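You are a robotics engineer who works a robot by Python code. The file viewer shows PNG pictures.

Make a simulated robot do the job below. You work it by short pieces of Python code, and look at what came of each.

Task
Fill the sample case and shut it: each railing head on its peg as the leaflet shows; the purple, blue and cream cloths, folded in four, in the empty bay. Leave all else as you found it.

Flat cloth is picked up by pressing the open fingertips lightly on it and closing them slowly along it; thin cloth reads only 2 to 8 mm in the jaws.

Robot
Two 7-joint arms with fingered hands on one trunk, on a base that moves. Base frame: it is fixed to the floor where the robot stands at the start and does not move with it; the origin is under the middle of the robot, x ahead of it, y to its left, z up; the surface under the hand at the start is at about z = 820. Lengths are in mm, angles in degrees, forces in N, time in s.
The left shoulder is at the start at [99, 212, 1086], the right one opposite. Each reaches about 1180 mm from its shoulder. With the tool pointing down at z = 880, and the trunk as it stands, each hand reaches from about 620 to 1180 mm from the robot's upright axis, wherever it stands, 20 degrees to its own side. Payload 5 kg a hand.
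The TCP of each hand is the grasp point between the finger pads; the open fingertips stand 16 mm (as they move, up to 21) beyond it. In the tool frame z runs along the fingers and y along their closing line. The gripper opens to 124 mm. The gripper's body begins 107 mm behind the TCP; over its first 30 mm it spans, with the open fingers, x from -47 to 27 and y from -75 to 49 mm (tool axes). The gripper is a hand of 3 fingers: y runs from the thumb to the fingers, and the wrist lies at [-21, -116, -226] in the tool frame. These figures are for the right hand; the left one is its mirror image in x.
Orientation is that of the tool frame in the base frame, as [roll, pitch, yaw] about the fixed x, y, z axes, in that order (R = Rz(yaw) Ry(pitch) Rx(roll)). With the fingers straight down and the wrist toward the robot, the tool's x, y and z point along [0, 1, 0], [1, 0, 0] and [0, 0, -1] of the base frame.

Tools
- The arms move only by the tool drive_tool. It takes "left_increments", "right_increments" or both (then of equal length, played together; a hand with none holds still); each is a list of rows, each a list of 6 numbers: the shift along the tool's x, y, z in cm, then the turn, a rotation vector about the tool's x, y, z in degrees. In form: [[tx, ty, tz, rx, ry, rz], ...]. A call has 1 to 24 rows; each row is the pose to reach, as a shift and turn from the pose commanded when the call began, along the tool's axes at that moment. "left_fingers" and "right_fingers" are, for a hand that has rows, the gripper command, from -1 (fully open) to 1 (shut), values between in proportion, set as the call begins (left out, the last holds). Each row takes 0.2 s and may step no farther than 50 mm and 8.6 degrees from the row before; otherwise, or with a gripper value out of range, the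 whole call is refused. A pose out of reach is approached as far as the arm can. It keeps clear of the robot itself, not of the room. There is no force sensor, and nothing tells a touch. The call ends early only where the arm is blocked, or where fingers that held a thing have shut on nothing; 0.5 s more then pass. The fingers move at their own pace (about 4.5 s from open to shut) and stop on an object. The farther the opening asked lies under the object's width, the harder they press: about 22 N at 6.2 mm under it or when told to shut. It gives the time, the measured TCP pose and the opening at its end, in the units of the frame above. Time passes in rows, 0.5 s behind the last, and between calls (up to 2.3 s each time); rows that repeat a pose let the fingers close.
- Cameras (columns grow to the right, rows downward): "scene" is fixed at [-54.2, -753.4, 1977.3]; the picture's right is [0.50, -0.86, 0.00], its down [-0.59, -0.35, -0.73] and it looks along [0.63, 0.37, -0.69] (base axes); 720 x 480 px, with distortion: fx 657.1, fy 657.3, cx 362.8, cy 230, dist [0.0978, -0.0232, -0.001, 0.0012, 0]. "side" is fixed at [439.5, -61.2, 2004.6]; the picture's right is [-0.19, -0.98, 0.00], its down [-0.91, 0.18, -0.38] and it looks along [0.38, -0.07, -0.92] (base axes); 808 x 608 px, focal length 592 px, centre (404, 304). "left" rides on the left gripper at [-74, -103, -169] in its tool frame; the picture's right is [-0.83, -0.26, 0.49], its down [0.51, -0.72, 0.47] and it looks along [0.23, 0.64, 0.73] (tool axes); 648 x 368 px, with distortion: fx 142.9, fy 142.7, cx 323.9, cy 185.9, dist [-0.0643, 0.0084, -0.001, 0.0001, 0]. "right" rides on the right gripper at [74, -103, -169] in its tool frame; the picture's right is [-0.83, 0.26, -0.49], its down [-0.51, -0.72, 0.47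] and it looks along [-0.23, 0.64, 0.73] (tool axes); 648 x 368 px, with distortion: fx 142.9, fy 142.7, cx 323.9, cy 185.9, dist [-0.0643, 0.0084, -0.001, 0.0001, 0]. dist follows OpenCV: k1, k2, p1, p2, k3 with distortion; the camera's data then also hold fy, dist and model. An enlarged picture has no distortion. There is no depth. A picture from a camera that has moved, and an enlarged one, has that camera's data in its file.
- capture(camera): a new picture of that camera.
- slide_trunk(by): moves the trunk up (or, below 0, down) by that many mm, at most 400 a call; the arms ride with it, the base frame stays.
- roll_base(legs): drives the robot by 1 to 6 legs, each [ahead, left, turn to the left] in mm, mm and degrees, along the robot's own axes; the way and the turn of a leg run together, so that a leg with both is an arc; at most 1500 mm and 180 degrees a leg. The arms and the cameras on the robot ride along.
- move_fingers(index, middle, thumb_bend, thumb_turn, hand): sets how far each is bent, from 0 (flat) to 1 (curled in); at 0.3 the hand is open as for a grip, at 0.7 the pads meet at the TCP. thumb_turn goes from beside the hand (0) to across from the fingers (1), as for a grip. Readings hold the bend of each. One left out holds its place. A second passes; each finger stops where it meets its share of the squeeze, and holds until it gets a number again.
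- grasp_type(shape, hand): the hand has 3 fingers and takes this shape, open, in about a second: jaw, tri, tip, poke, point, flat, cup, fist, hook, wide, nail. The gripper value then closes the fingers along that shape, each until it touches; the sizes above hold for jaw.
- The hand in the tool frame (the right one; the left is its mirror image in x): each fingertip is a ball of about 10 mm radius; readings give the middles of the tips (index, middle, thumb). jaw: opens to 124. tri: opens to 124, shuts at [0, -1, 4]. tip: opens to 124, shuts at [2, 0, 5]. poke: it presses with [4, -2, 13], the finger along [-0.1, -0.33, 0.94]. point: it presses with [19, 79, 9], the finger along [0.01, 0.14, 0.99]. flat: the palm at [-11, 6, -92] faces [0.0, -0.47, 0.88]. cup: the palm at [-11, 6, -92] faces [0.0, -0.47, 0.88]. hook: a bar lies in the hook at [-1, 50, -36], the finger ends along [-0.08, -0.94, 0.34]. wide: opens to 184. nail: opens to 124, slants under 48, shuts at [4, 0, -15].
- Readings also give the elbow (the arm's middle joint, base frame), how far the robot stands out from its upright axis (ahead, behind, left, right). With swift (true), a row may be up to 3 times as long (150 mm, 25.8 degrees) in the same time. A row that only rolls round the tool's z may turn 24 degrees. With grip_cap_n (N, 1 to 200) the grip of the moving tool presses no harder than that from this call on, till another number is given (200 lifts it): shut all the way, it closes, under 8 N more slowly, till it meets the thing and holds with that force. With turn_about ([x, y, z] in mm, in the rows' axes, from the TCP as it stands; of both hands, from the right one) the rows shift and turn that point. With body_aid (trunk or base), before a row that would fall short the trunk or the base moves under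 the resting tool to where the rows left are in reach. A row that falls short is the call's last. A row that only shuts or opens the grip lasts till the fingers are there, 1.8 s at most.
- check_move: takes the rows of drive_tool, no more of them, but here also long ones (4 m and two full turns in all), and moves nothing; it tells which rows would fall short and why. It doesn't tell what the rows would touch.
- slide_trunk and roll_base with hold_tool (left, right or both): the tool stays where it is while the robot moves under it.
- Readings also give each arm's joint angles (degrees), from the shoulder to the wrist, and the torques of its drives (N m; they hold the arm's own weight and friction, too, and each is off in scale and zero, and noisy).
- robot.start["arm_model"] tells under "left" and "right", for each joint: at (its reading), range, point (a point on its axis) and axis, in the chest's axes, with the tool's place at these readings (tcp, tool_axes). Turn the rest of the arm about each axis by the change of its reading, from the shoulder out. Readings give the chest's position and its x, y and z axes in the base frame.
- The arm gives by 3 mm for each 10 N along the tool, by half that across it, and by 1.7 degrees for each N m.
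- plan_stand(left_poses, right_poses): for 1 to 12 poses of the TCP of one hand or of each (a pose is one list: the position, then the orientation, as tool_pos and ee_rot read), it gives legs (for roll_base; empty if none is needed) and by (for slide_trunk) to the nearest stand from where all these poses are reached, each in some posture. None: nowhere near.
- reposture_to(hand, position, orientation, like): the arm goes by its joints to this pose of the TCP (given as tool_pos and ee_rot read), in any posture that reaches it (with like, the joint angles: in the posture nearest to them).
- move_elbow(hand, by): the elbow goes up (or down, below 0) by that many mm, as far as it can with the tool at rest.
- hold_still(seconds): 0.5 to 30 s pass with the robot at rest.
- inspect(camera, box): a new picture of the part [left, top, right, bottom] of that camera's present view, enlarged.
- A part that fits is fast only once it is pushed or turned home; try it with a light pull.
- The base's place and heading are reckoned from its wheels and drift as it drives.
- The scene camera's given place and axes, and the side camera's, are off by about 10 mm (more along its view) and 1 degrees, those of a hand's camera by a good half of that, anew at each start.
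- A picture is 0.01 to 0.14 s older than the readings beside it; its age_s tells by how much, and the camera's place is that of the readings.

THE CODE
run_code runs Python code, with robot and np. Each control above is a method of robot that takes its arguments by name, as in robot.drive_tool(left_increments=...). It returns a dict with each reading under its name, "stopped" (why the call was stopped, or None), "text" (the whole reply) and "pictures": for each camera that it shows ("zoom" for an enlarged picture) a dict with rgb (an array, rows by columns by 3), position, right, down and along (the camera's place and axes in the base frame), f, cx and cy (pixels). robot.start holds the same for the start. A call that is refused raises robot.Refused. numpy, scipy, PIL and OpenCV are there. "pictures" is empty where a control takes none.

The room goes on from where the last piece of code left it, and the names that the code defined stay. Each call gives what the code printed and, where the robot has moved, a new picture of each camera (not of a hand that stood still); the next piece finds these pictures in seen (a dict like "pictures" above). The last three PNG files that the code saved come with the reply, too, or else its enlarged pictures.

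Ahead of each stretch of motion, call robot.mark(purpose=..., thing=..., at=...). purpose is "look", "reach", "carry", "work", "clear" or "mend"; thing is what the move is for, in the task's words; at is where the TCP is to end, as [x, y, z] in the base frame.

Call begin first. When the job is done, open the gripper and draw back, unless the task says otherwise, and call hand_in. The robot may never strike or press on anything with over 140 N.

Request:
begin()

```text
The code runs in /workdir/runs/start0.
t: 0.0
left_tool_pos: [751.3, 371.5, 1126.4]
left_ee_rot: [179.9, 0.0, 90.2]
left_grip_width: 123.8
left_shape: jaw
left_bend: [0.3, 0.3, 0.3, 0.97]
left_fingertips: [[-9.1, 70.9, 3.8], [16.2, 72.2, 5.2], [-0.7, -71.8, 2.0]]
left_joint angles: [120.2, 60.2, -47.4, 103.8, 71.3, -98.0, 34.8]
left_joint torques: [25.05, 1.86, 16.32, -2.43, -0.51, 1.25, -0.16]
left_elbow: [361.1, 613.9, 1083.1]
right_tool_pos: [718.8, -374.0, 1180.8]
right_ee_rot: [-179.8, -0.3, 89.8]
right_grip_width: 123.8
right_shape: jaw
right_bend: [0.3, 0.3, 0.3, 0.97]
right_fingertips: [[9.4, 71.0, 4.0], [-15.4, 72.5, 5.2], [1.0, -72.2, 2.8]]
right_joint angles: [18.2, 123.6, 36.5, 103.7, 104.4, -64.0, 35.4]
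right_joint torques: [26.23, 17.57, 13.09, -9.05, -0.8, 1.02, 0.19]
right_elbow: [214.0, -598.2, 1346.2]
trunk travel left (down, up): [-274.0, 289.0]
robot x, y, heading: [1.0, -2.3, 0.0]
stands out: [850.0, 300.0, 710.0, 690.0]
chest position: [83.1, -0.1, 1097.5]
chest axes: [[0.8071, 0.0, -0.5904], [0.0, 1.0, 0.0], [0.5904, 0.0, 0.8071]]
at 0 s; pictures: scene, right, left, side
```

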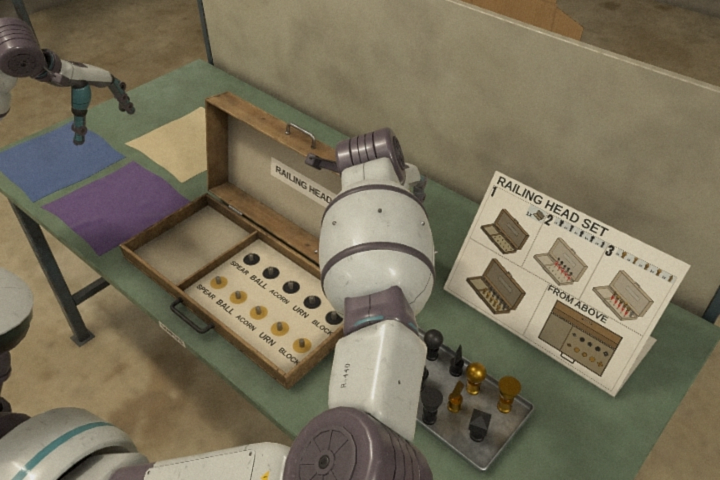

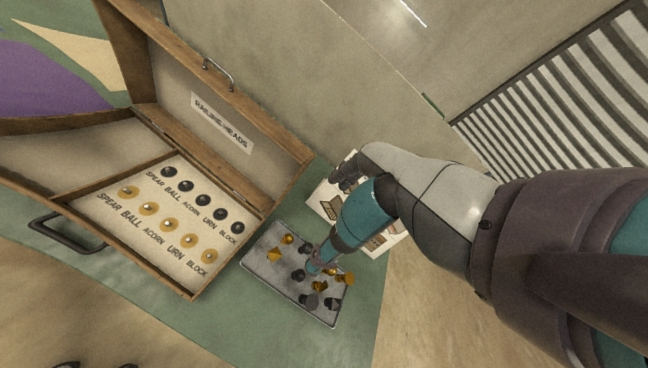

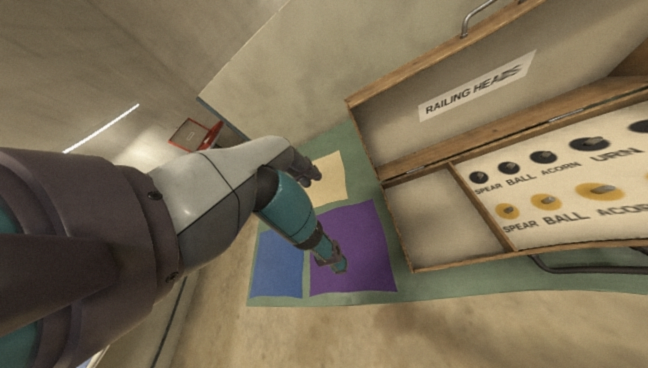

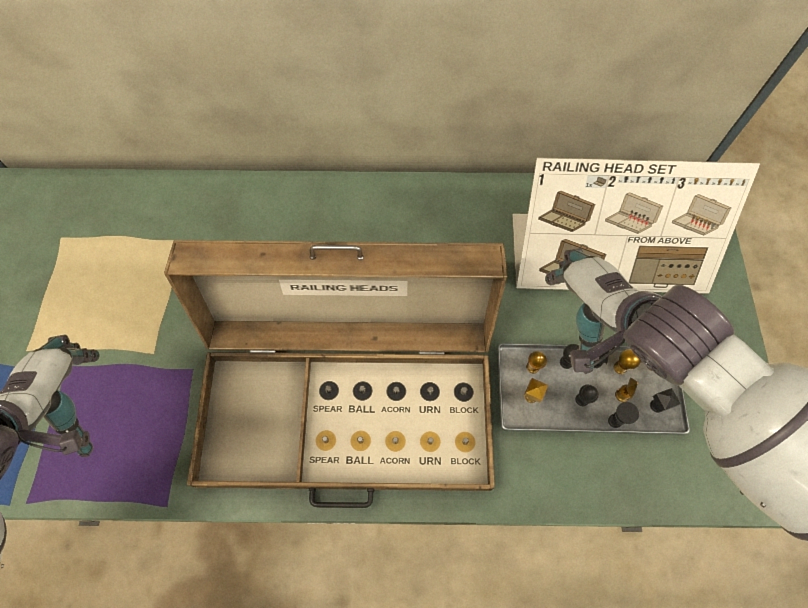

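```python
import json
print({k:(v if k not in('pictures','text') else None) for k,v in robot.start.items()})
for k,v in robot.start['pictures'].items(): print(k,{a:b for a,b in v.items() if a!='rgb'})
r=robot.inspect(camera='scene',box=[440,165,700,400])
r=robot.inspect(camera='side',box=[510,150,770,300])
r=robot.inspect(camera='side',box=[490,330,700,445])
```

```text
{'stopped': None, 'text': None, 't': 0.0, 'left_tool_pos': [751.3, 371.5, 1126.4], 'left_ee_rot': [179.9, 0.0, 90.2], 'left_grip_width': 123.8, 'left_shape': 'jaw', 'left_bend': [0.3, 0.3, 0.3, 0.97], 'left_fingertips': [[-9.1, 70.9, 3.8], [16.2, 72.2, 5.2], [-0.7, -71.8, 2.0]], 'left_joint angles': [120.2, 60.2, -47.4, 103.8, 71.3, -98.0, 34.8], 'left_joint torques': [25.05, 1.86, 16.32, -2.43, -0.51, 1.25, -0.16], 'left_elbow': [361.1, 613.9, 1083.1], 'right_tool_pos': [718.8, -374.0, 1180.8], 'right_ee_rot': [-179.8, -0.3, 89.8], 'right_grip_width': 123.8, 'right_shape': 'jaw', 'right_bend': [0.3, 0.3, 0.3, 0.97], 'right_fingertips': [[9.4, 71.0, 4.0], [-15.4, 72.5, 5.2], [1.0, -72.2, 2.8]], 'right_joint angles': [18.2, 123.6, 36.5, 103.7, 104.4, -64.0, 35.4], 'right_joint torques': [26.23, 17.57, 13.09, -9.05, -0.8, 1.02, 0.19], 'right_elbow': [214.0, -598.2, 1346.2], 'trunk travel left (down, up)': [-274.0, 289.0], 'robot x, y, heading': [1.0, -2.3, 0.0], 'stands out': [850.0, 300.0, 710.0, 690.0], 'chest position': [83.1, -0.1, 1097.5], 'chest axes': [[0.8071, 0.0, -0.5904], [0.0, 1.0, 0.0], [0.5904, 0.0, 0.8071]], 'pictures': None, 'arm_model': {'left': {'at': [120.21, 60.19, -47.41, 103.81, 71.27, -97.98, 34.76], 'range': [[-66.0, 170.0], [-23.0, 147.0], [-147.0, 147.0], [2.0, 144.0], [-164.0, 164.0], [-115.0, 115.0], [-172.0, 172.0]], 'point': [[20.0, 127.9, 0.0], [20.0, 211.7, 0.0], [81.7, 336.2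, 35.9], [233.1, 613.7, 152.2], [264.5, 561.3, 284.6], [295.3, 392.4, 531.0], [348.0, 392.5, 515.1]], 'axis': [[0.0, -1.0, 0.0], [-0.5031, 0.0, 0.8642], [-0.4297, -0.8676, -0.2501], [0.8779, -0.3365, -0.3408], [-0.1028, 0.5625, -0.8203], [-0.1611, -0.8233, -0.5443], [-0.9578, -0.0027, 0.2875]], 'slides': [False, False, False, False, False, False, False], 'tcp': [522.2, 371.6, 417.8], 'tool_axes': [[-0.0034, 1.0, -0.002], [0.806, 0.004, 0.5919], [0.5919, 0.0004, -0.806]]}, 'right': {'at': [18.17, 123.63, 36.51, 103.66, 104.4, -64.05, 35.35], 'range': [[-66.0, 170.0], [-23.0, 147.0], [-147.0, 147.0], [2.0, 144.0], [-164.0, 164.0], [-115.0, 115.0], [-172.0, 172.0]], 'point': [[20.0, -128.0, 0.0], [20.0, -211.7, 0.0], [-4.8, -331.2, 75.5], [-40.8, -598.2, 277.6], [47.8, -551.4, 383.6], [237.8, -396.2, 556.8], [290.4, -396.1, 540.7]], 'axis': [[0.0, -1.0, 0.0], [-0.9501, 0.0, -0.3118], [-0.1727, -0.8326, 0.5262], [-0.774, 0.4451, 0.4503], [0.6327, 0.5169, 0.5766], [0.1693, -0.819, 0.5483], [0.9563, 0.0021, -0.2923]], 'slides': [False, False, False, False, False, False, False], 'tcp': [464.0, -374.1, 442.5], 'tool_axes': [[-0.0003, 1.0, 0.0062], [0.809, -0.0034, 0.5878], [0.5879, 0.0052, -0.8089]]}}}
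scene {'position': array([ -54.2, -753.4, 1977.3]), 'right': array([ 0.5026, -0.8645,  0.    ]), 'down': array([-0.5941, -0.3454, -0.7265]), 'along': array([ 0.6281,  0.3651, -0.6872]), 'f': 657.1, 'cx': 362.8, 'cy': 230.0, 'fy': 657.3, 'dist': array([ 0.0978, -0.0232, -0.001 ,  0.0012,  0.    ]), 'model': 'radial', 'age_s': 0.093}
right {'position': array([ 615.9, -301.1, 1349.9]), 'right': array([ 0.2604, -0.8339,  0.4867]), 'down': array([-0.725 , -0.5017, -0.4718]), 'along': array([ 0.6376, -0.23  , -0.7352]), 'f': 142.9, 'cx': 323.9, 'cy': 185.9, 'fy': 142.7, 'dist': array([-0.0643,  0.0084, -0.001 ,  0.0001,  0.    ]), 'model': 'radial', 'age_s': 0.113}
left {'position': array([ 647.2,  296.6, 1294.6]), 'right': array([-0.2582, -0.8307, -0.4933]), 'down': array([-0.7225,  0.505 , -0.4722]), 'along': array([ 0.6414,  0.2345, -0.7306]), 'f': 142.9, 'cx': 323.9, 'cy': 185.9, 'fy': 142.7, 'dist': array([-0.0643,  0.0084, -0.001 ,  0.0001,  0.    ]), 'model': 'radial', 'age_s': 0.107}
side {'position': array([ 439.5,  -61.2, 2004.6]), 'right': array([-0.1939, -0.981 ,  0.    ]), 'down': array([-0.9058,  0.179 , -0.384 ]), 'along': array([ 0.3767, -0.0744, -0.9233]), 'f': 592.5, 'cx': 404.0, 'cy': 304.0, 'age_s': 0.113}
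at 0 s; pictures: 002_zoom.png, 003_zoom.png, 004_zoom.png
```

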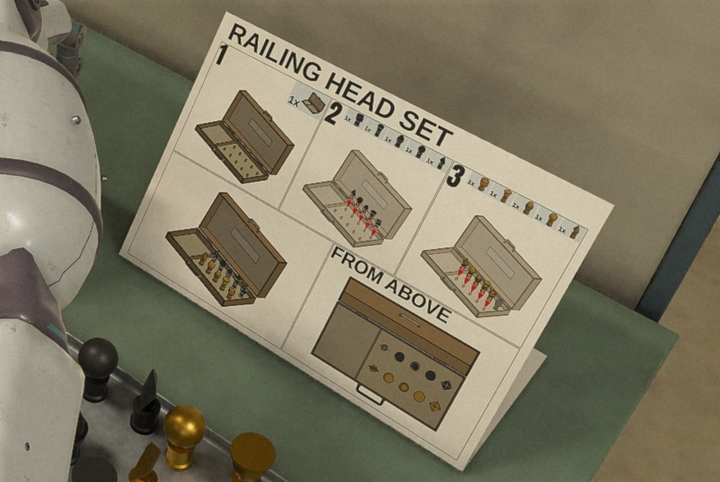

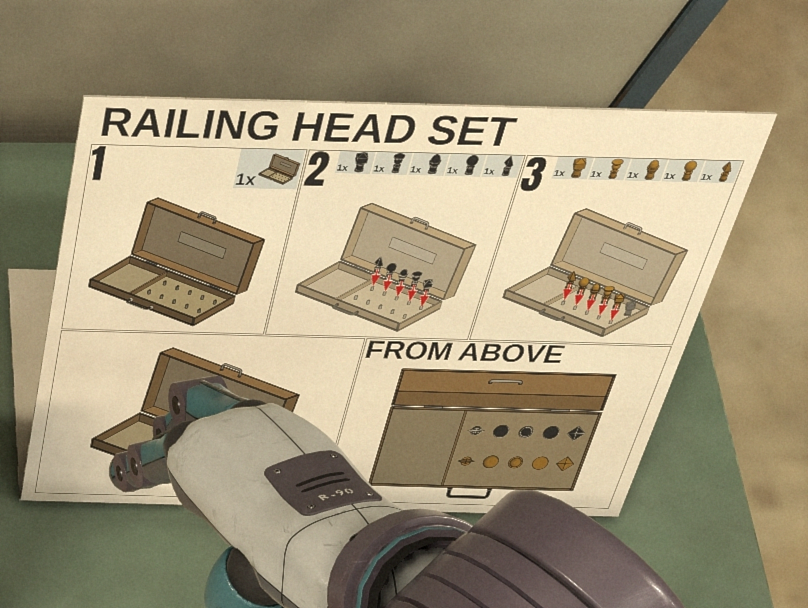

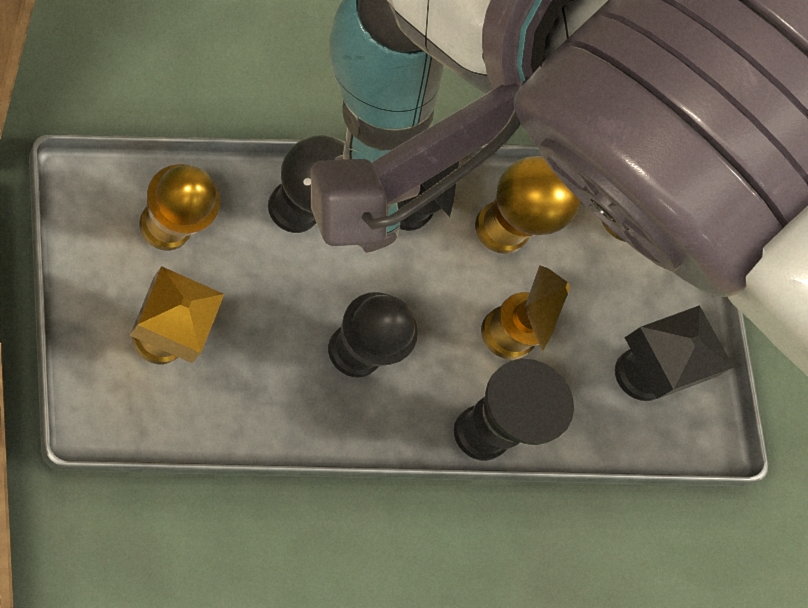

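```python
r=robot.inspect(camera='side',box=[620,230,715,292])
r=robot.inspect(camera='side',box=[595,165,760,245])
r=robot.inspect(camera='side',box=[300,355,500,495])
```

```text
at 0 s; pictures: 005_zoom.png, 006_zoom.png, 007_zoom.png
```

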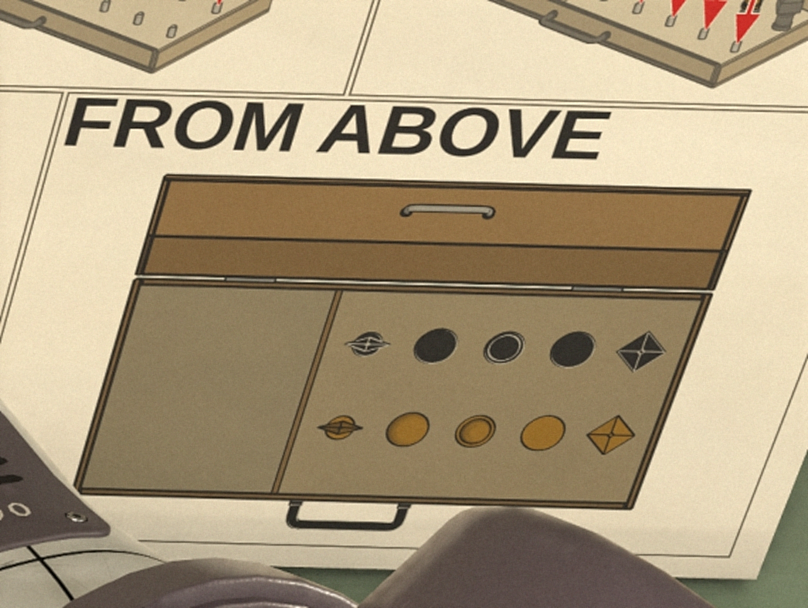

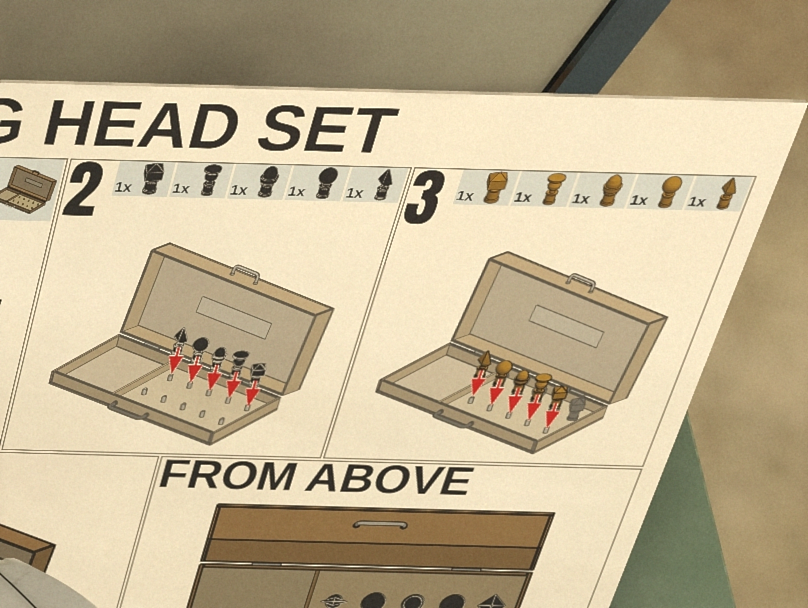

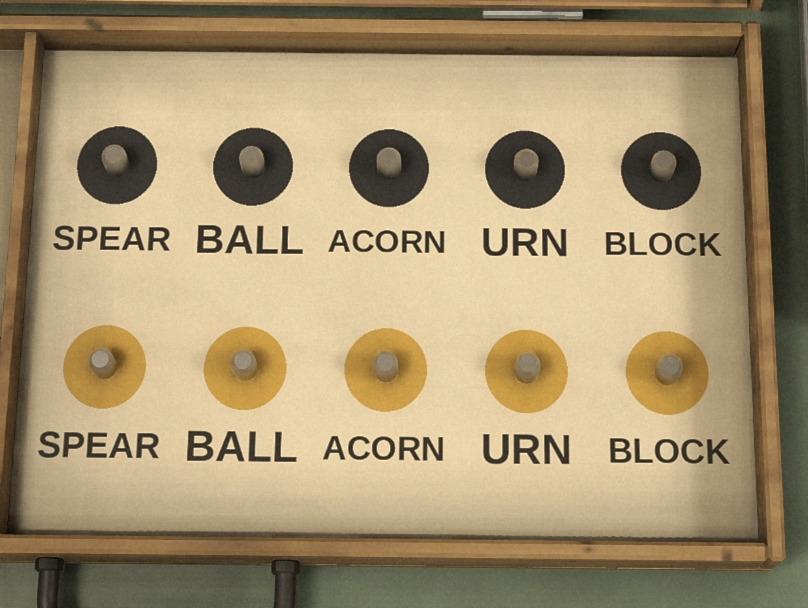

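```python
import cv2, numpy as np
from PIL import Image
from scipy.spatial.transform import Rotation as Rot
from scipy.optimize import least_squares
np.set_printoptions(precision=1,suppress=True,linewidth=160)
def Kof(c): return np.array([[c['f'],0,c['cx']],[0,c.get('fy',c['f']) or c['f'],c['cy']],[0,0,1.]])
def Dof(c):
    d=c.get('dist',None)
    return np.zeros(5) if d is None else np.array(d,float)
def Rof(c): return np.array([c['right'],c['down'],c['along']],float)
def ray(c,uv):
    p=cv2.undistortPointsIter(np.array([[uv]],float),Kof(c),Dof(c),None,None,(cv2.TERM_CRITERIA_COUNT|cv2.TERM_CRITERIA_EPS,100,1e-9))[0,0]
    d=Rof(c).T@np.array([p[0],p[1],1.]); return np.array(c['position'],float),d/np.linalg.norm(d)
def onz(c,uv,z):
    o,d=ray(c,uv); return o+d*(z-o[2])/d[2]
def proj(c,P):
    P=np.atleast_2d(np.array(P,float)); q=(P-np.array(c['position']))@Rof(c).T
    uv,_=cv2.projectPoints(q,np.zeros(3),np.zeros(3),Kof(c),Dof(c)); return uv[:,0,:].squeeze()
def tri(obs):
    A=np.zeros((3,3));b=np.zeros(3);rs=[]
    for c,uv in obs:
        o,d=ray(c,uv);M=np.eye(3)-np.outer(d,d);A+=M;b+=M@o;rs.append((o,M))
    P=np.linalg.solve(A,b); return P,[round(float(np.linalg.norm(M@(P-o))),1) for o,M in rs]
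S0=robot.start['pictures']
Z={}
def zoom(name,cam,box):
    r=robot.inspect(camera=cam,box=box); Z[name]=r['pictures']['zoom']; Z[name]['cam']=cam; return Z[name]
z=zoom('sc_pegs','scene',[180,230,360,400]); print({a:b for a,b in z.items() if a!='rgb'})
zoom('sc_tray','scene',[400,320,550,480])
zoom('sc_cloth','scene',[0,70,260,290]);
```

```text
{'position': array([ -54.2, -753.4, 1977.3]), 'right': array([ 0.5, -0.9,  0. ]), 'down': array([-0.6, -0.3, -0.7]), 'along': array([ 0.6,  0.4, -0.7]), 'f': 1875.0, 'cx': 623.1, 'cy': -0.1, 'age_s': 0.093, 'cam': 'scene'}
at 0 s; pictures: 008_zoom.png, 009_zoom.png, 010_zoom.png
```

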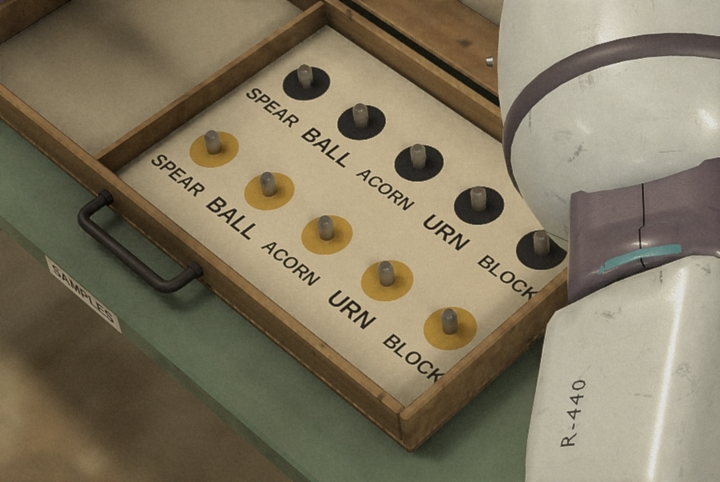

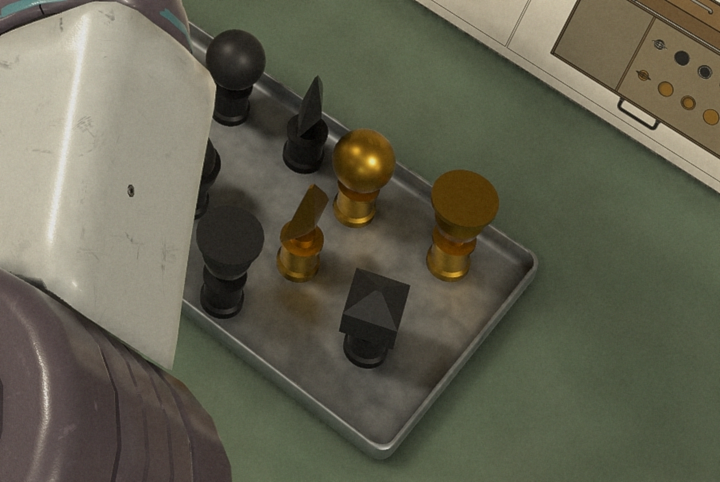

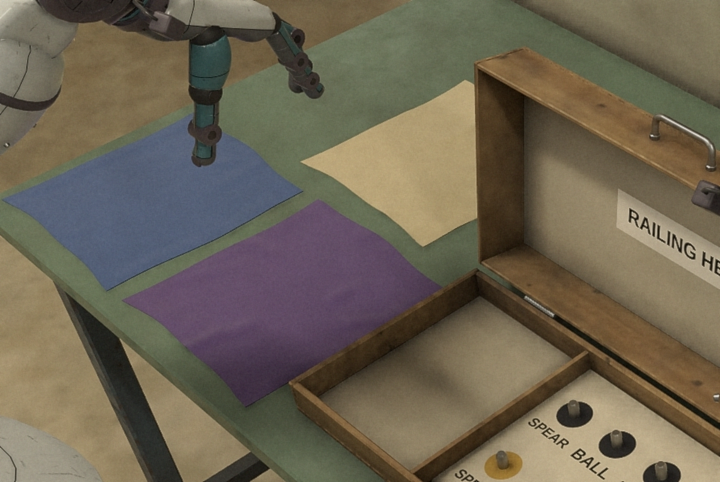

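```python
np.set_printoptions(precision=2,suppress=True,linewidth=160)
zoom('sd_pegs','side',[305,360,490,480])
zoom('sd_case','side',[150,225,530,515])
zoom('sd_cloth','side',[0,220,260,530]);
```

```text
at 0 s; pictures: 011_zoom.png, 012_zoom.png, 013_zoom.png
```

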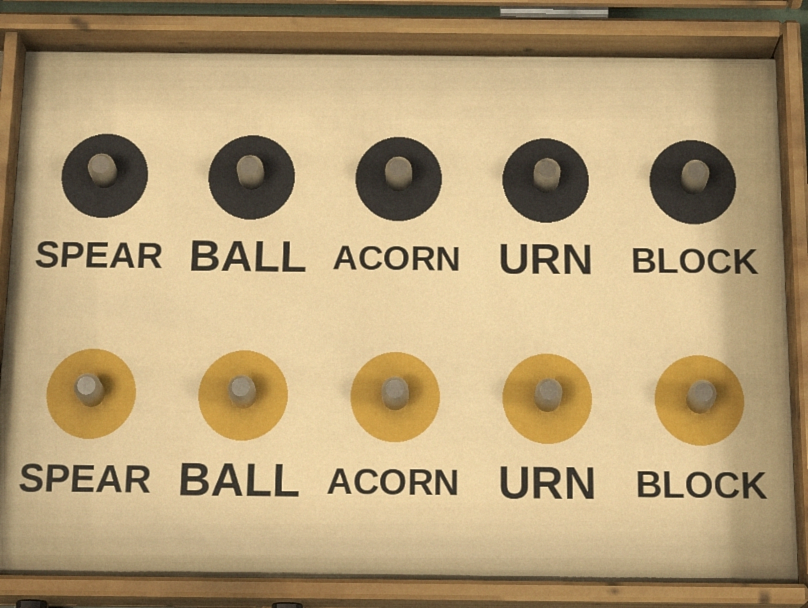

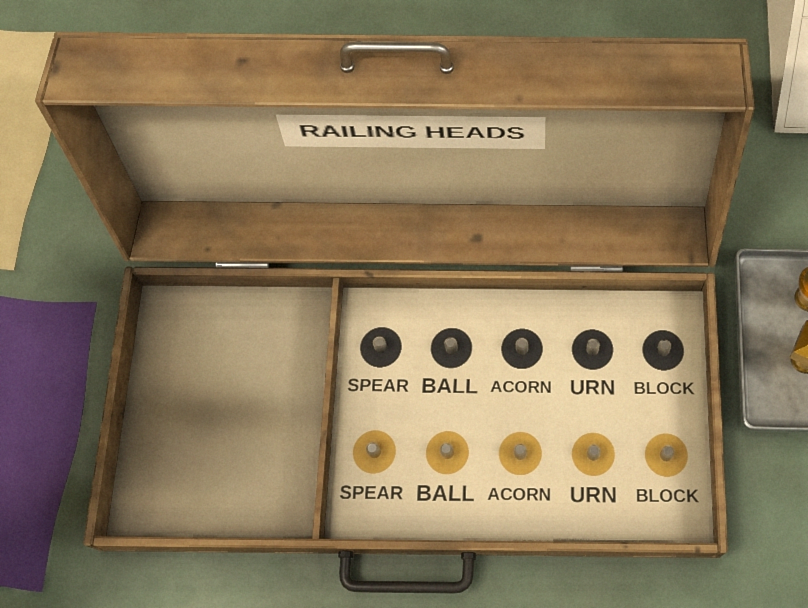

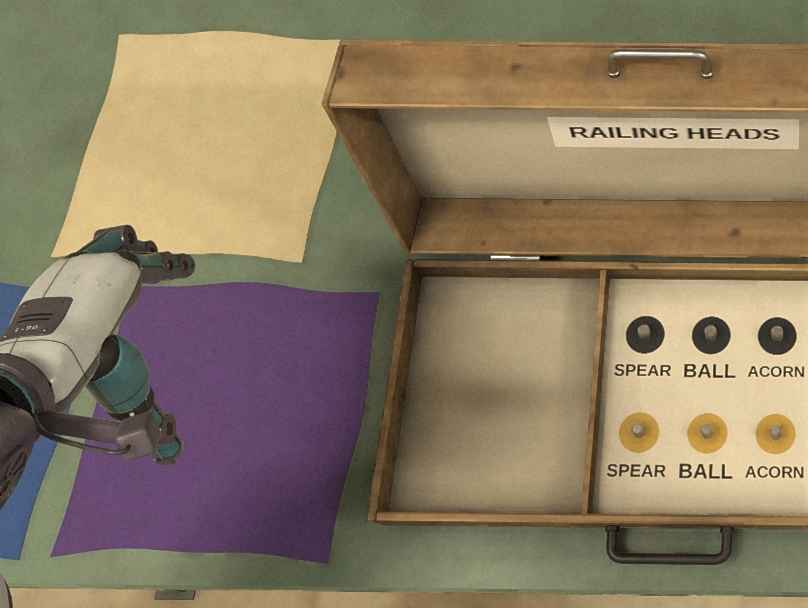

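```python
zoom('r_pegs','right',[90,150,260,290])
zoom('l_pegs','left',[455,110,648,250])
zoom('r_tray','right',[230,210,370,340]);
for k in ['r_pegs','l_pegs','r_tray']: print({a:b for a,b in Z[k].items() if a!='rgb'},Z[k]['rgb'].shape)
```

```text
{'position': array([ 615.9, -301.1, 1349.9]), 'right': array([ 0.26, -0.83,  0.49]), 'down': array([-0.72, -0.5 , -0.47]), 'along': array([ 0.64, -0.23, -0.74]), 'f': 332.3, 'cx': 709.9, 'cy': 93.8, 'age_s': 0.113, 'cam': 'right'} (372, 648, 3)
{'position': array([ 647.2,  296.6, 1294.6]), 'right': array([-0.26, -0.83, -0.49]), 'down': array([-0.72,  0.51, -0.47]), 'along': array([ 0.64,  0.23, -0.73]), 'f': 332.9, 'cx': -247.3, 'cy': 200.1, 'age_s': 0.107, 'cam': 'left'} (372, 648, 3)
{'position': array([ 615.9, -301.1, 1349.9]), 'right': array([ 0.26, -0.83,  0.49]), 'down': array([-0.72, -0.5 , -0.47]), 'along': array([ 0.64, -0.23, -0.74]), 'f': 362.3, 'cx': 392.1, 'cy': -61.5, 'age_s': 0.113, 'cam': 'right'} (372, 648, 3)
at 0 s; pictures: 014_zoom.png, 015_zoom.png, 016_zoom.png
```

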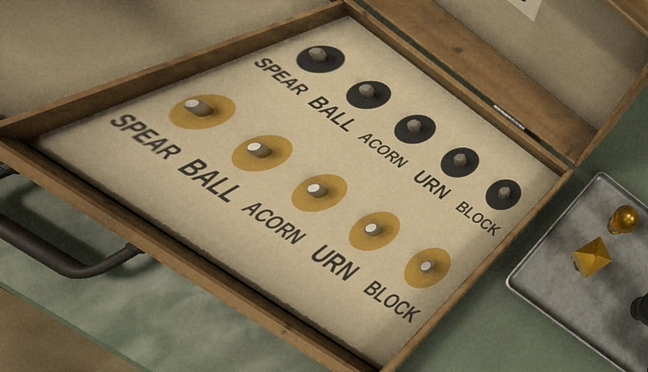

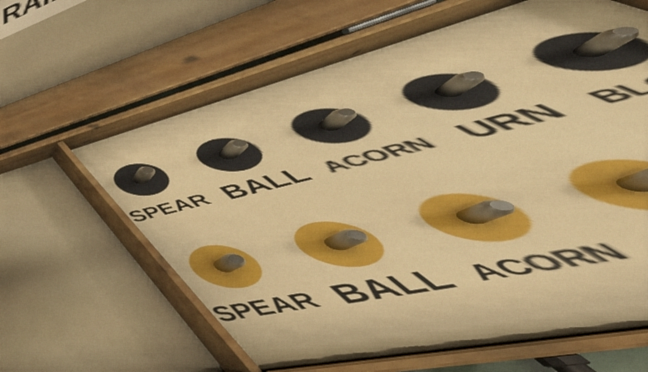

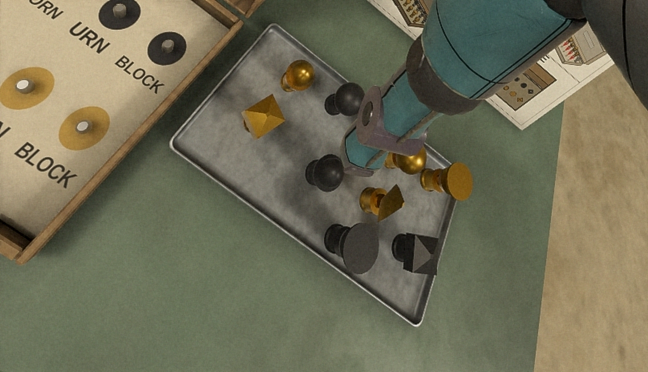

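```python
from scipy import ndimage as ndi
def disc_center(c,uv,rad,gold,dbg=None):
    im=c['rgb'].astype(float)
    ch = im[...,2] if gold else im.mean(2)
    ch=ndi.gaussian_filter(ch,0.8)
    pts=[]
    u,v=uv
    for a in np.linspace(0,2*np.pi,90,endpoint=False):
        rs=np.arange(0.3*rad,1.7*rad,0.25)
        xs=u+rs*np.cos(a); ys=v+rs*np.sin(a)
        p=ndi.map_coordinates(ch,[ys,xs],order=1,mode='nearest')
        g=np.gradient(p); g=ndi.gaussian_filter1d(g,2)
        i=np.argmax(g); pts.append((xs[i],ys[i]))
    pts=np.array(pts,np.float32)
    rng=np.random.default_rng(0);best=None
    def res(e,P):
        (cx,cy),(A,B),ang=e; t=np.radians(ang)
        d=P-[cx,cy]; x=d[:,0]*np.cos(t)+d[:,1]*np.sin(t); y=-d[:,0]*np.sin(t)+d[:,1]*np.cos(t)
        r=np.sqrt((x/(A/2))**2+(y/(B/2))**2); return (r-1)*np.hypot(x,y)/np.maximum(r,1e-6)
    for _ in range(400):
        s=pts[rng.choice(len(pts),6,replace=False)]
        try: e=cv2.fitEllipse(s)
        except: continue
        if min(e[1])<3: continue
        n=(abs(res(e,pts))<0.6)
        if best is None or n.sum()>best.sum(): best=n
    e=cv2.fitEllipse(pts[best])
    return np.array(e[0])+0.5,e[1],int(best.sum())
guess={'sd_pegs':([(104,175),(251,177),(398,178),(545,180),(692,182),(91,393),(243,395),(395,397),(547,398),(699,400)],[43]*10),
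'sc_pegs':([(306,82),(361,122),(418,163),(479,205),(541,249),(214,149),(269,191),(327,235),(387,281),(450,329)],[21]*10),
'r_pegs':([(320,59),(368,95),(415,129),(460,163),(504,195),(202,111),(262,153),(319,192),(374,231),(427,268)],[18]*5+[23]*5),
'l_pegs':([(141,179),(229,155),(331,126),(450,91),(590,51),(225,266),(339,244),(475,217),None,None],[21,24,28,32,36,28,32,37,0,0])}
DC={}
for k,(g,rr) in guess.items():
    for i,(uv,r_) in enumerate(zip(g,rr)):
        if uv is None: continue
        cc,ax,n=disc_center(Z[k],uv,r_,i>=5); DC[k,i]=cc; print(k,i,cc,np.array(ax),n)
for i in range(10):
    print(i,tri([(Z[k],DC[k,i]) for k in ['sd_pegs','sc_pegs']]),tri([(Z[k],DC[k,i]) for k in guess if (k,i) in DC]))
```

```text
sd_pegs 0 [104.83 175.87] [82.64 87.51] 89
sd_pegs 1 [251.71 177.46] [83.46 86.62] 90
sd_pegs 2 [398.72 179.02] [83.89 86.13] 89
sd_pegs 3 [545.73 180.56] [83.74 86.31] 89
sd_pegs 4 [692.84 182.18] [83.08 87.13] 89
sd_pegs 5 [ 91.19 393.83] [87.29 91.95] 90
sd_pegs 6 [243.15 395.49] [88.22 90.99] 90
sd_pegs 7 [395.21 397.12] [89.14 90.12] 90
sd_pegs 8 [547.26 398.84] [88.7 90.6] 90
sd_pegs 9 [699.44 400.48] [87.84 91.59] 90
sc_pegs 0 [306.42  83.55] [33.31 47.62] 82
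sc_pegs 1 [361.58 122.54] [34.84 48.38] 84
sc_pegs 2 [419.06 163.15] [36.67 49.12] 88
sc_pegs 3 [479.05 205.61] [38.34 50.06] 90
sc_pegs 4 [541.74 249.98] [39.97 51.24] 71
sc_pegs 5 [214.23 149.54] [35.32 49.96] 84
sc_pegs 6 [269.34 191.33] [37.24 50.72] 88
sc_pegs 7 [326.97 235.06] [39.03 51.73] 90
sc_pegs 8 [387.19 280.77] [40.87 52.7 ] 90
sc_pegs 9 [450.24 328.6 ] [43.03 53.73] 90
r_pegs 0 [320.61  59.32] [27.44 48.53] 90
r_pegs 1 [368.68  94.96] [27.93 44.97] 90
r_pegs 2 [415.05 129.32] [28.63 41.73] 90
r_pegs 3 [459.93 162.56] [29.12 39.04] 90
r_pegs 4 [503.35 194.74] [29.59 36.55] 90
r_pegs 5 [202.38 111.93] [33.91 67.51] 79
r_pegs 6 [262.11 153.3 ] [34.54 62.07] 76
r_pegs 7 [319.42 193.02] [35.13 57.69] 90
r_pegs 8 [374.47 231.25] [35.49 53.76] 90
r_pegs 9 [427.48 267.98] [35.59 50.58] 90
l_pegs 0 [141.51 179.65] [31.69 55.26] 90
l_pegs 1 [229.49 154.71] [33.13 65.69] 90
l_pegs 2 [331.43 125.83] [34.63 79.4 ] 83
l_pegs 3 [451.02  91.96] [36.41 96.86] 80
l_pegs 4 [593.57  51.6 ] [ 38.58 120.53] 75
l_pegs 5 [225.45 266.61] [40.11 74.18] 83
l_pegs 6 [339.19 244.25] [42.49 90.84] 81
l_pegs 7 [475.16 217.56] [ 45.17 113.01] 74
0 (array([759.08,  28.26, 843.28]), [1.1, 1.1]) (array([772.7 ,  27.95, 837.97]), [12.7, 9.0, 10.0, 11.7])
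1 (array([745.69, -37.9 , 843.22]), [1.5, 1.5]) (array([759.04, -38.62, 837.72]), [12.9, 8.4, 9.9, 11.3])
2 (array([ 732.25, -104.1 ,  843.3 ]), [2.0, 2.0]) (array([ 745.36, -105.15,  837.64]), [13.1, 7.7, 9.8, 10.9])
3 (array([ 718.84, -170.27,  843.27]), [2.4, 2.4]) (array([ 731.65, -171.66,  837.6 ]), [13.2, 7.1, 9.7, 10.5])
4 (array([ 705.39, -236.47,  843.28]), [2.8, 2.8]) (array([ 717.89, -238.14,  837.7 ]), [13.4, 6.4, 9.6, 10.1])
5 (array([662.74,  48.77, 841.75]), [1.1, 1.1]) (array([675.67,  48.69, 835.17]), [12.4, 8.8, 9.0, 11.9])
6 (array([649.25, -17.58, 841.95]), [1.5, 1.5]) (array([661.95, -18.07, 835.09]), [12.6, 8.2, 9.0, 11.5])
7 (array([635.8 , -83.93, 842.01]), [1.9, 1.9]) (array([648.24, -84.83, 834.96]), [12.8, 7.5, 9.1, 11.0])
8 (array([ 622.33, -150.24,  842.09]), [2.4, 2.4]) (array([ 632.77, -149.06,  827.55]), [10.0, 4.8, 11.2])
9 (array([ 608.86, -216.58,  842.2 ]), [2.8, 2.8]) (array([ 618.87, -216.55,  828.46]), [10.2, 4.6, 11.3])
at 0 s; pictures: none, as the robot has not moved
```

```python
def Rm(e): return Rot.from_euler('xyz',e,degrees=True).as_matrix()
def tips(r,h):
    R=Rm(r[h+'_ee_rot']);p=np.array(r[h+'_tool_pos']); return np.array([p+R@np.array(t) for t in r[h+'_fingertips']])
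def show(c,pts,name,rad=None,col=(255,0,0),scale=1):
    im=c['rgb'].copy()
    if scale!=1: im=cv2.resize(im,None,fx=scale,fy=scale,interpolation=cv2.INTER_CUBIC)
    im=np.ascontiguousarray(im)
    for P in np.atleast_2d(pts):
        uv=proj(c,P)*scale-0.5
        if not np.all(np.abs(uv)<1e4): continue
        if rad:
            d=(np.array(P)-c['position'])@c['along']; cv2.circle(im,tuple(np.round(uv*8).astype(int)),int(8*scale*rad*c['f']/d),col,1,cv2.LINE_AA,3)
        cv2.circle(im,tuple(np.round(uv*8).astype(int)),8,col,-1,cv2.LINE_AA,3)
    Image.fromarray(im).save(name)
st=robot.start
print(tips(st,'left'),tips(st,'right'))
zoom('sd_lh','side',[0,325,170,470]); show(Z['sd_lh'],tips(st,'left'),'a.png',10)
zoom('sc_lh','scene',[20,50,170,155]); show(Z['sc_lh'],tips(st,'left'),'b.png',10)
zoom('sd_rh','side',[520,240,660,380]); show(Z['sd_rh'],tips(st,'right'),'c.png',10)
```

```text
[[ 822.24  362.65 1122.72]
 [ 823.45  387.95 1121.33]
 [ 679.51  370.55 1124.27]] [[ 789.82 -364.83 1176.6 ]
 [ 791.23 -389.62 1175.27]
 [ 646.59 -372.73 1178.26]]
at 0 s; pictures: a.png, b.png, c.png
```

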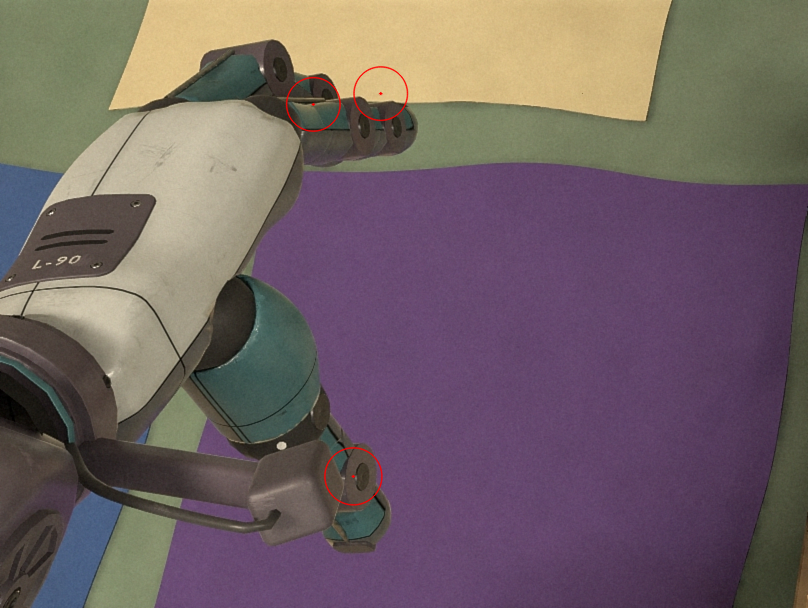

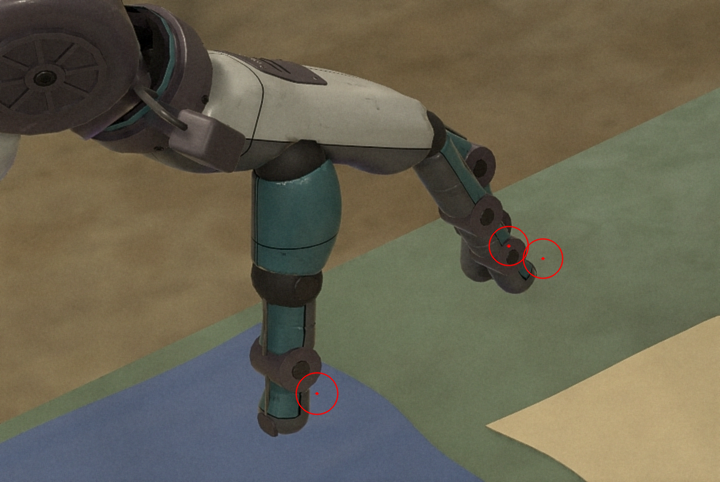

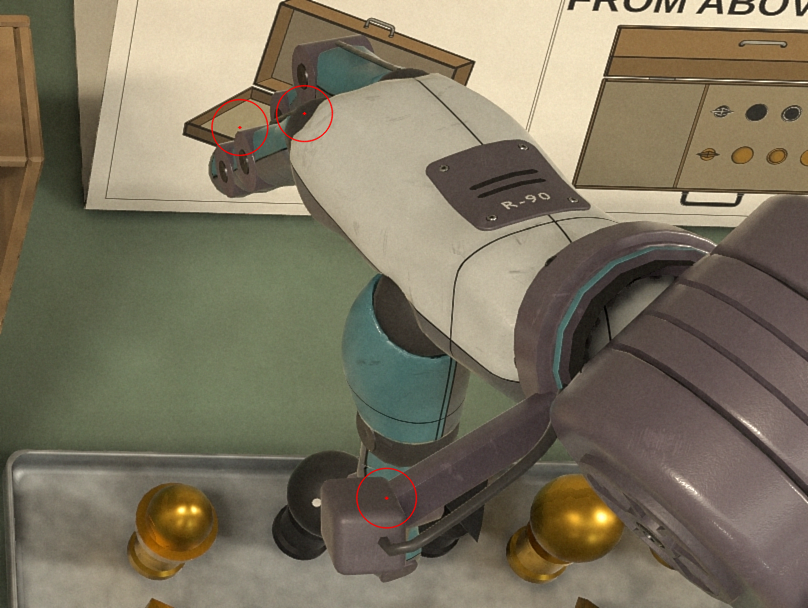

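```python
print(proj(Z['sd_lh'],S0['left']['position']),proj(Z['sd_rh'],S0['right']['position']))
zoom('l_cloth','left',[235,140,425,320])
zoom('l_hand','left',[270,140,380,290])
zoom('r_hand','right',[280,140,400,290]);
show(Z['l_hand'],tips(st,'left'),'a.png',10,scale=1.5);show(Z['r_hand'],tips(st,'right'),'b.png',10,scale=1.5)
Image.fromarray(cv2.resize(Z['l_cloth']['rgb'],None,fx=2,fy=2,interpolation=cv2.INTER_CUBIC)).save('c.png')
```

```text
[319.49 433.75] [347.57 459.75]
at 0 s; pictures: a.png, b.png, c.png
```

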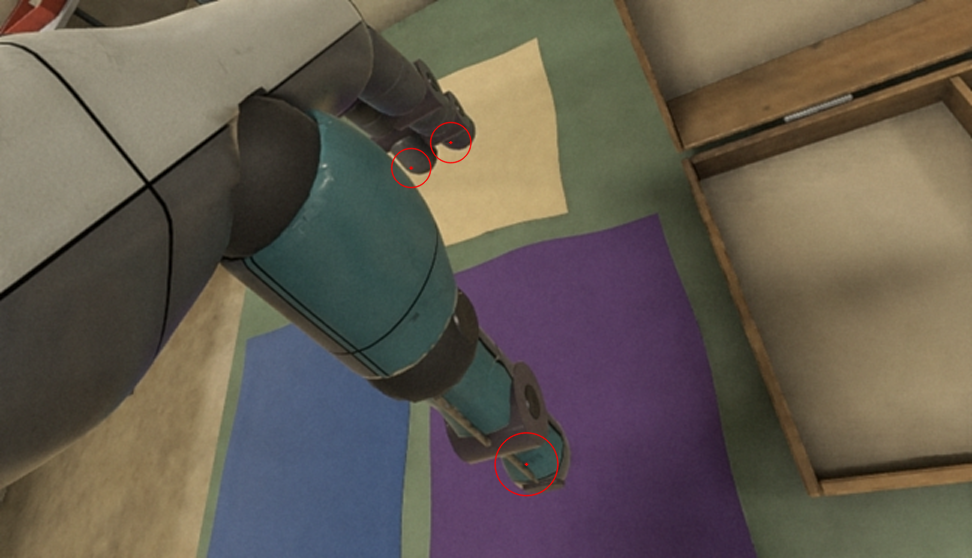

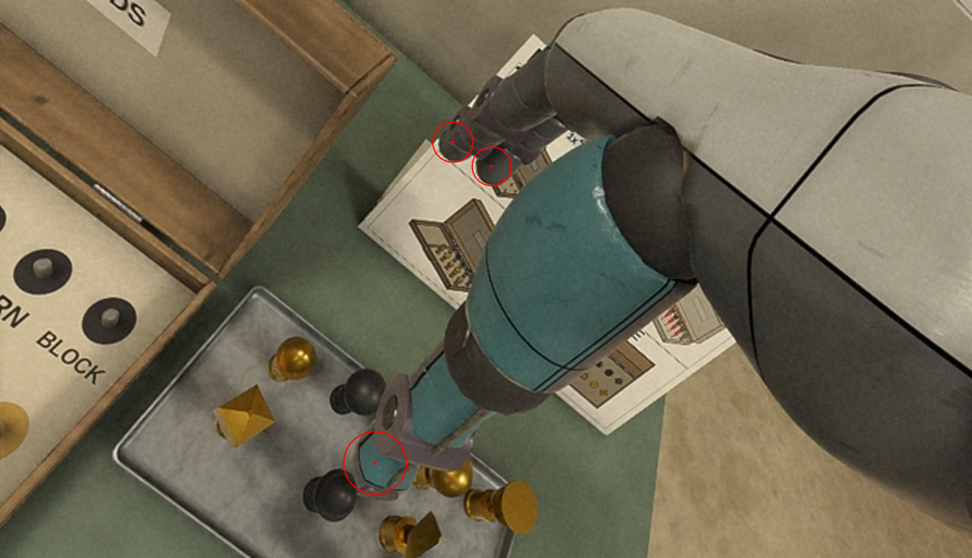

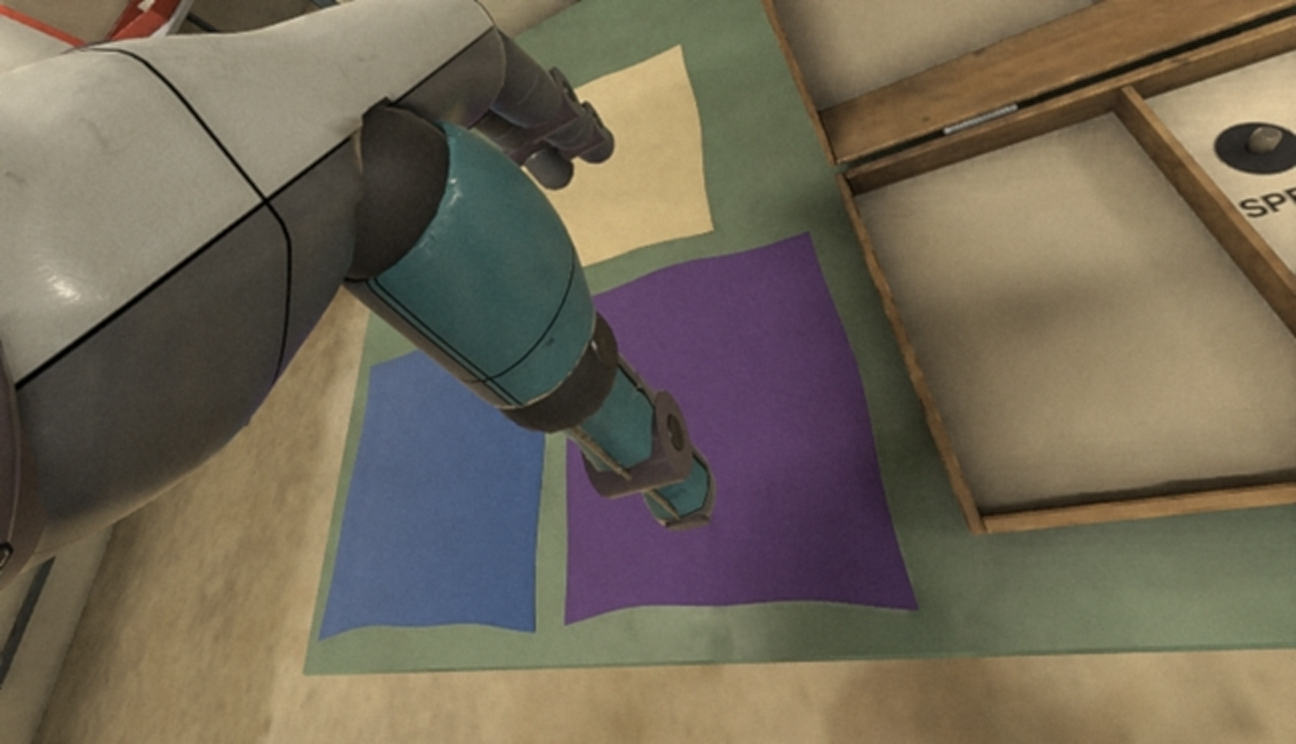

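```python
OBS=[]  # (cam name, cam dict, pose id, point id or fixed xyz, uv, sigma)
def addobs(c,pid,uv,sig=1.0,scale=1,pose=0):
    OBS.append(dict(cam=c['cam'],c={k:v for k,v in c.items() if k!='rgb'},pose=pose,pid=pid,uv=np.array(uv,float)/scale,sig=sig))
for (k,i),uv in DC.items(): addobs(Z[k],('disc',i),uv,0.4)
for k,sc,d in [('sd_cloth',1,dict(pFL=(50,556),pFR=(329,563),pBR=(379,293),bFR=(20,560),cFL=(51,257),cFR=(303,262),cBL=(119,35))),
 ('sc_cloth',1,dict(pFL=(122,301),pFR=(246,406),pBL=(320,200),bFL=(3,199),bFR=(108,290),bBR=(303,191),cFL=(301,161),cFR=(424,246),cBL=(468,80),kFL=(289,383))),
 ('l_cloth',2,dict(pFL=(565,625),pFR=(918,610),pBR=(809,232),bFL=(319,640),bFR=(535,632),bBL=(371,367),cFR=(713,231),cBR=(681,45),kFL=(976,532))),
 ('sd_case',1,dict(kFL=(85,546),kFR=(726,553),kBR=(715,273))),
 ('r_hand',1.5,dict(kBR=(215,283)))]:
    for p,uv in d.items(): addobs(Z[k],p,uv,1.5,sc)
TL,TR=tips(st,'left'),tips(st,'right')
addobs(Z['sd_lh'],('tip','left',TL[0]),(390,130),5);addobs(Z['sd_lh'],('tip','left',TL[2]),(360,516),5)
addobs(Z['sc_lh'],('tip','left',TL[0]),(515,272),4);addobs(Z['sc_lh'],('tip','left',TL[1]),(479,262),4);addobs(Z['sc_lh'],('tip','left',TL[2]),(284,412),4)
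addobs(Z['sd_rh'],('tip','right',TR[0]),(235,170),5)
addobs(Z['l_hand'],('tip','left',TL[0]),(456,131),2,1.5);addobs(Z['l_hand'],('tip','left',TL[1]),(417,155),2,1.5);addobs(Z['l_hand'],('tip','left',TL[2]),(538,458),3,1.5)
addobs(Z['r_hand'],('tip','right',TR[0]),(457,141),2,1.5);addobs(Z['r_hand'],('tip','right',TR[1]),(495,166),2,1.5);addobs(Z['r_hand'],('tip','right',TR[2]),(378,464),3,1.5)
CAMS=['side','scene','left','right']
CORR={k:np.zeros(6) for k in CAMS}
def corr(c,x=None,dp=None):
    x=CORR[c['cam']] if x is None else x
    R=Rof(c); R2=Rot.from_rotvec(np.radians(x[3:])).as_matrix()@R
    p=np.array(c['position'],float)+R.T@x[:3]
    if dp is not None:
        Q=Rot.from_rotvec(np.radians(dp[3:])).as_matrix(); R2=R2@Q.T; p=p+dp[:3]
    d=dict(c); d.update(position=p,right=R2[0],down=R2[1],along=R2[2]); return d
def fproj(c,P):
    q=Rof(c)@(P-c['position'])
    if c.get('dist') is None: return np.array([c['f']*q[0]/q[2]+c['cx'],c['f']*q[1]/q[2]+c['cy']])
    return proj(c,P)
def discP(g,i):
    x,y,z,yaw,s,t=g; a=np.radians(yaw); ex=np.array([np.cos(a),np.sin(a),0]);ey=np.array([-np.sin(a),np.cos(a),0])
    return np.array([x,y,z])-ey*s*(i%5)-ex*t*(i//5)
G=np.array([770,28,835,-11.5,67.5,99.]); PT={}; ZT=820.; PN={}
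def BA(verbose=True):
    global G,ZT
    pids=sorted({o['pid'] for o in OBS if isinstance(o['pid'],str)})
    poses=sorted({(o['cam'],o['pose']) for o in OBS if o['cam'] in('left','right')}|{(o['pid'][1],o['pose']) for o in OBS if o['pid'][0]=='tip'})
    for p in pids:
        if p not in PT:
            o=[o for o in OBS if o['pid']==p][0]; PT[p]=onz(corr(o['c']),o['uv'],830)
    x0=np.concatenate([np.concatenate([CORR[k] for k in CAMS]),G,[ZT]]+[PT[p] for p in pids]+[PN.get(p,np.zeros(6)) for p in poses])
    def un(x):
        C={k:x[6*i:6*i+6] for i,k in enumerate(CAMS)};g=x[24:30];zt=x[30];n=31
        P={p:x[n+3*i:n+3*i+3] for i,p in enumerate(pids)};n+=3*len(pids)
        N={p:x[n+6*i:n+6*i+6] for i,p in enumerate(poses)};return C,g,zt,P,N
    def f(x,split=False):
        C,g,zt,P,N=un(x);r=[];cache={}
        for o in OBS:
            pid=o['pid'];dp=N.get((o['cam'],o['pose']))
            if pid[0]=='disc':X=discP(g,pid[1])
            elif pid[0]=='tip':
                X=pid[2]
                if o['cam']==pid[1]: dp=None
                else: X=X+N[pid[1],o['pose']][:3]
            else:X=P[pid]
            key=(o['cam'],o['pose'],o['c']['f'],o['c']['cx'],o['c']['cy'],dp is None)
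            if key not in cache: cache[key]=corr(o['c'],C[o['cam']],dp)
            r.append((fproj(cache[key],X)-o['uv'])/o['sig'])
        if split: return r
        for k in CAMS: r.append(C[k]/(np.array([7,7,12,.7,.7,.7]) if k in('side','scene') else np.array([4,4,5,.45,.45,.45])))
        for p in poses: r.append(N[p]/np.array([2,2,2,.2,.2,.2]))
        r.append([(zt-820)/5])
        for p in pids:
            if p[0] in 'pbc' and len(p)==3: r.append([(P[p][2]-zt-1.5)/1.0])
        return np.concatenate(r)
    s=least_squares(f,x0,loss='soft_l1',f_scale=2,x_scale=1.0,max_nfev=60)
    C,G,ZT,P,N=un(s.x); CORR.update(C);PT.update(P);PN.update(N)
    cov=np.linalg.inv(s.jac.T@s.jac); sd=np.sqrt(np.diag(cov))
    if verbose:
        for i,k in enumerate(CAMS):print(k,CORR[k],sd[6*i:6*i+6])
        print('G',G,sd[24:30],'ZT',ZT,sd[30]);
        for p in poses: print(p,N[p])
        print('cost',s.cost,len(OBS))
        for o,r in zip(OBS,f(s.x,True)):
            if np.abs(r).max()>2: print('res',o['cam'],o['pose'],o['pid'][:2] if not isinstance(o['pid'],str) else o['pid'],r*o['sig'])
BA()
for p in PT: print(p,PT[p])
```

```text
code9:69: RuntimeWarning: invalid value encountered in sqrt
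  cov=np.linalg.inv(s.jac.T@s.jac); sd=np.sqrt(np.diag(cov))
side [-0.84  0.63 -3.1  -1.01  0.    0.15] [3.28 3.8  3.49 0.2  0.16 0.16]
scene [ 0.78  0.43  1.42 -0.21 -0.48 -0.25] [4.26 3.58 5.53 0.13 0.16 0.14]
left [-3.88  3.12  2.08  0.53 -0.15  0.09] [0.89 1.24 1.88 0.24 0.19 0.21]
right [-1.95 -0.46 -0.4   0.14 -0.06  0.19] [1.25 1.43 2.05 0.26 0.25 0.23]
G [781.1   26.9  834.49 -11.63  68.3  100.42] [2.01 1.72 2.76 0.17 0.28 0.43] ZT 818.8239855078382 3.0928059015941556
('left', 0) [-0.3  -1.33 -0.52  0.02  0.1   0.06]
('right', 0) [ 0.33  1.3   0.7  -0.04  0.02 -0.01]
cost 10.707088234429524 80
bBL [1002.53  857.25  820.32]
bBR [945.34 593.57 820.32]
bFL [737.63 919.85 820.32]
bFR [679.45 654.97 820.4 ]
cBL [1260.77  580.81  820.2 ]
cBR [1199.    315.6   820.32]
cFL [992.84 643.7  820.36]
cFR [935.2  378.17 820.4 ]
kBR [ 779.27 -299.96  878.46]
kFL [644.7  307.75 862.3 ]
kFR [ 512.37 -213.34 1075.91]
pBL [941.99 560.35 820.32]
pBR [884.48 299.38 820.32]
pFL [676.62 626.2  820.12]
pFR [619.27 361.71 820.43]
at 0 s; pictures: none, as the robot has not moved
```

```python
OBS[:]=[o for o in OBS if o['pid'] not in('kFR','kBR')]; PT.pop('kFR');PT.pop('kBR')
def CF():
    a=np.radians(G[3]); return np.array([np.cos(a),np.sin(a),0]),np.array([-np.sin(a),np.cos(a),0])
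def toC(P):
    ex,ey=CF(); d=np.array(P)-[G[0],G[1],0]; return np.array([d@ex,d@ey,d[2]])
def frC(q):
    ex,ey=CF(); return np.array([G[0],G[1],0])+ex*q[0]+ey*q[1]+np.array([0,0,q[2]])
def C(k): return corr(Z[k])
def T(*obs):
    P,e=tri([(C(k),uv) for k,uv in obs]); return P,toC(P),e
for p in PT: print(p,toC(PT[p]))
zoom('sc_lid','scene',[190,80,340,240]);zoom('sc_lid2','scene',[265,105,335,160]);zoom('r_lid','right',[150,20,330,200]);
```

```text
bBL [ 49.42 857.94 820.32]
bBR [ 46.58 588.15 820.32]
bFL [-222.66  865.83  820.32]
bFR [-226.23  594.66  820.4 ]
cBL [358.1  639.26 820.2 ]
cBR [351.09 367.04 820.32]
cFL [ 82.99 646.82 820.36]
cFR [ 80.09 375.13 820.4 ]
kFL [-190.24  247.57  862.3 ]
pBL [ 50.   554.93 820.32]
pBR [ 46.3  287.72 820.32]
pFL [-223.2   565.91  820.12]
pFR [-226.03  295.29  820.43]
at 0 s; pictures: 023_zoom.png, 024_zoom.png, 025_zoom.png
```

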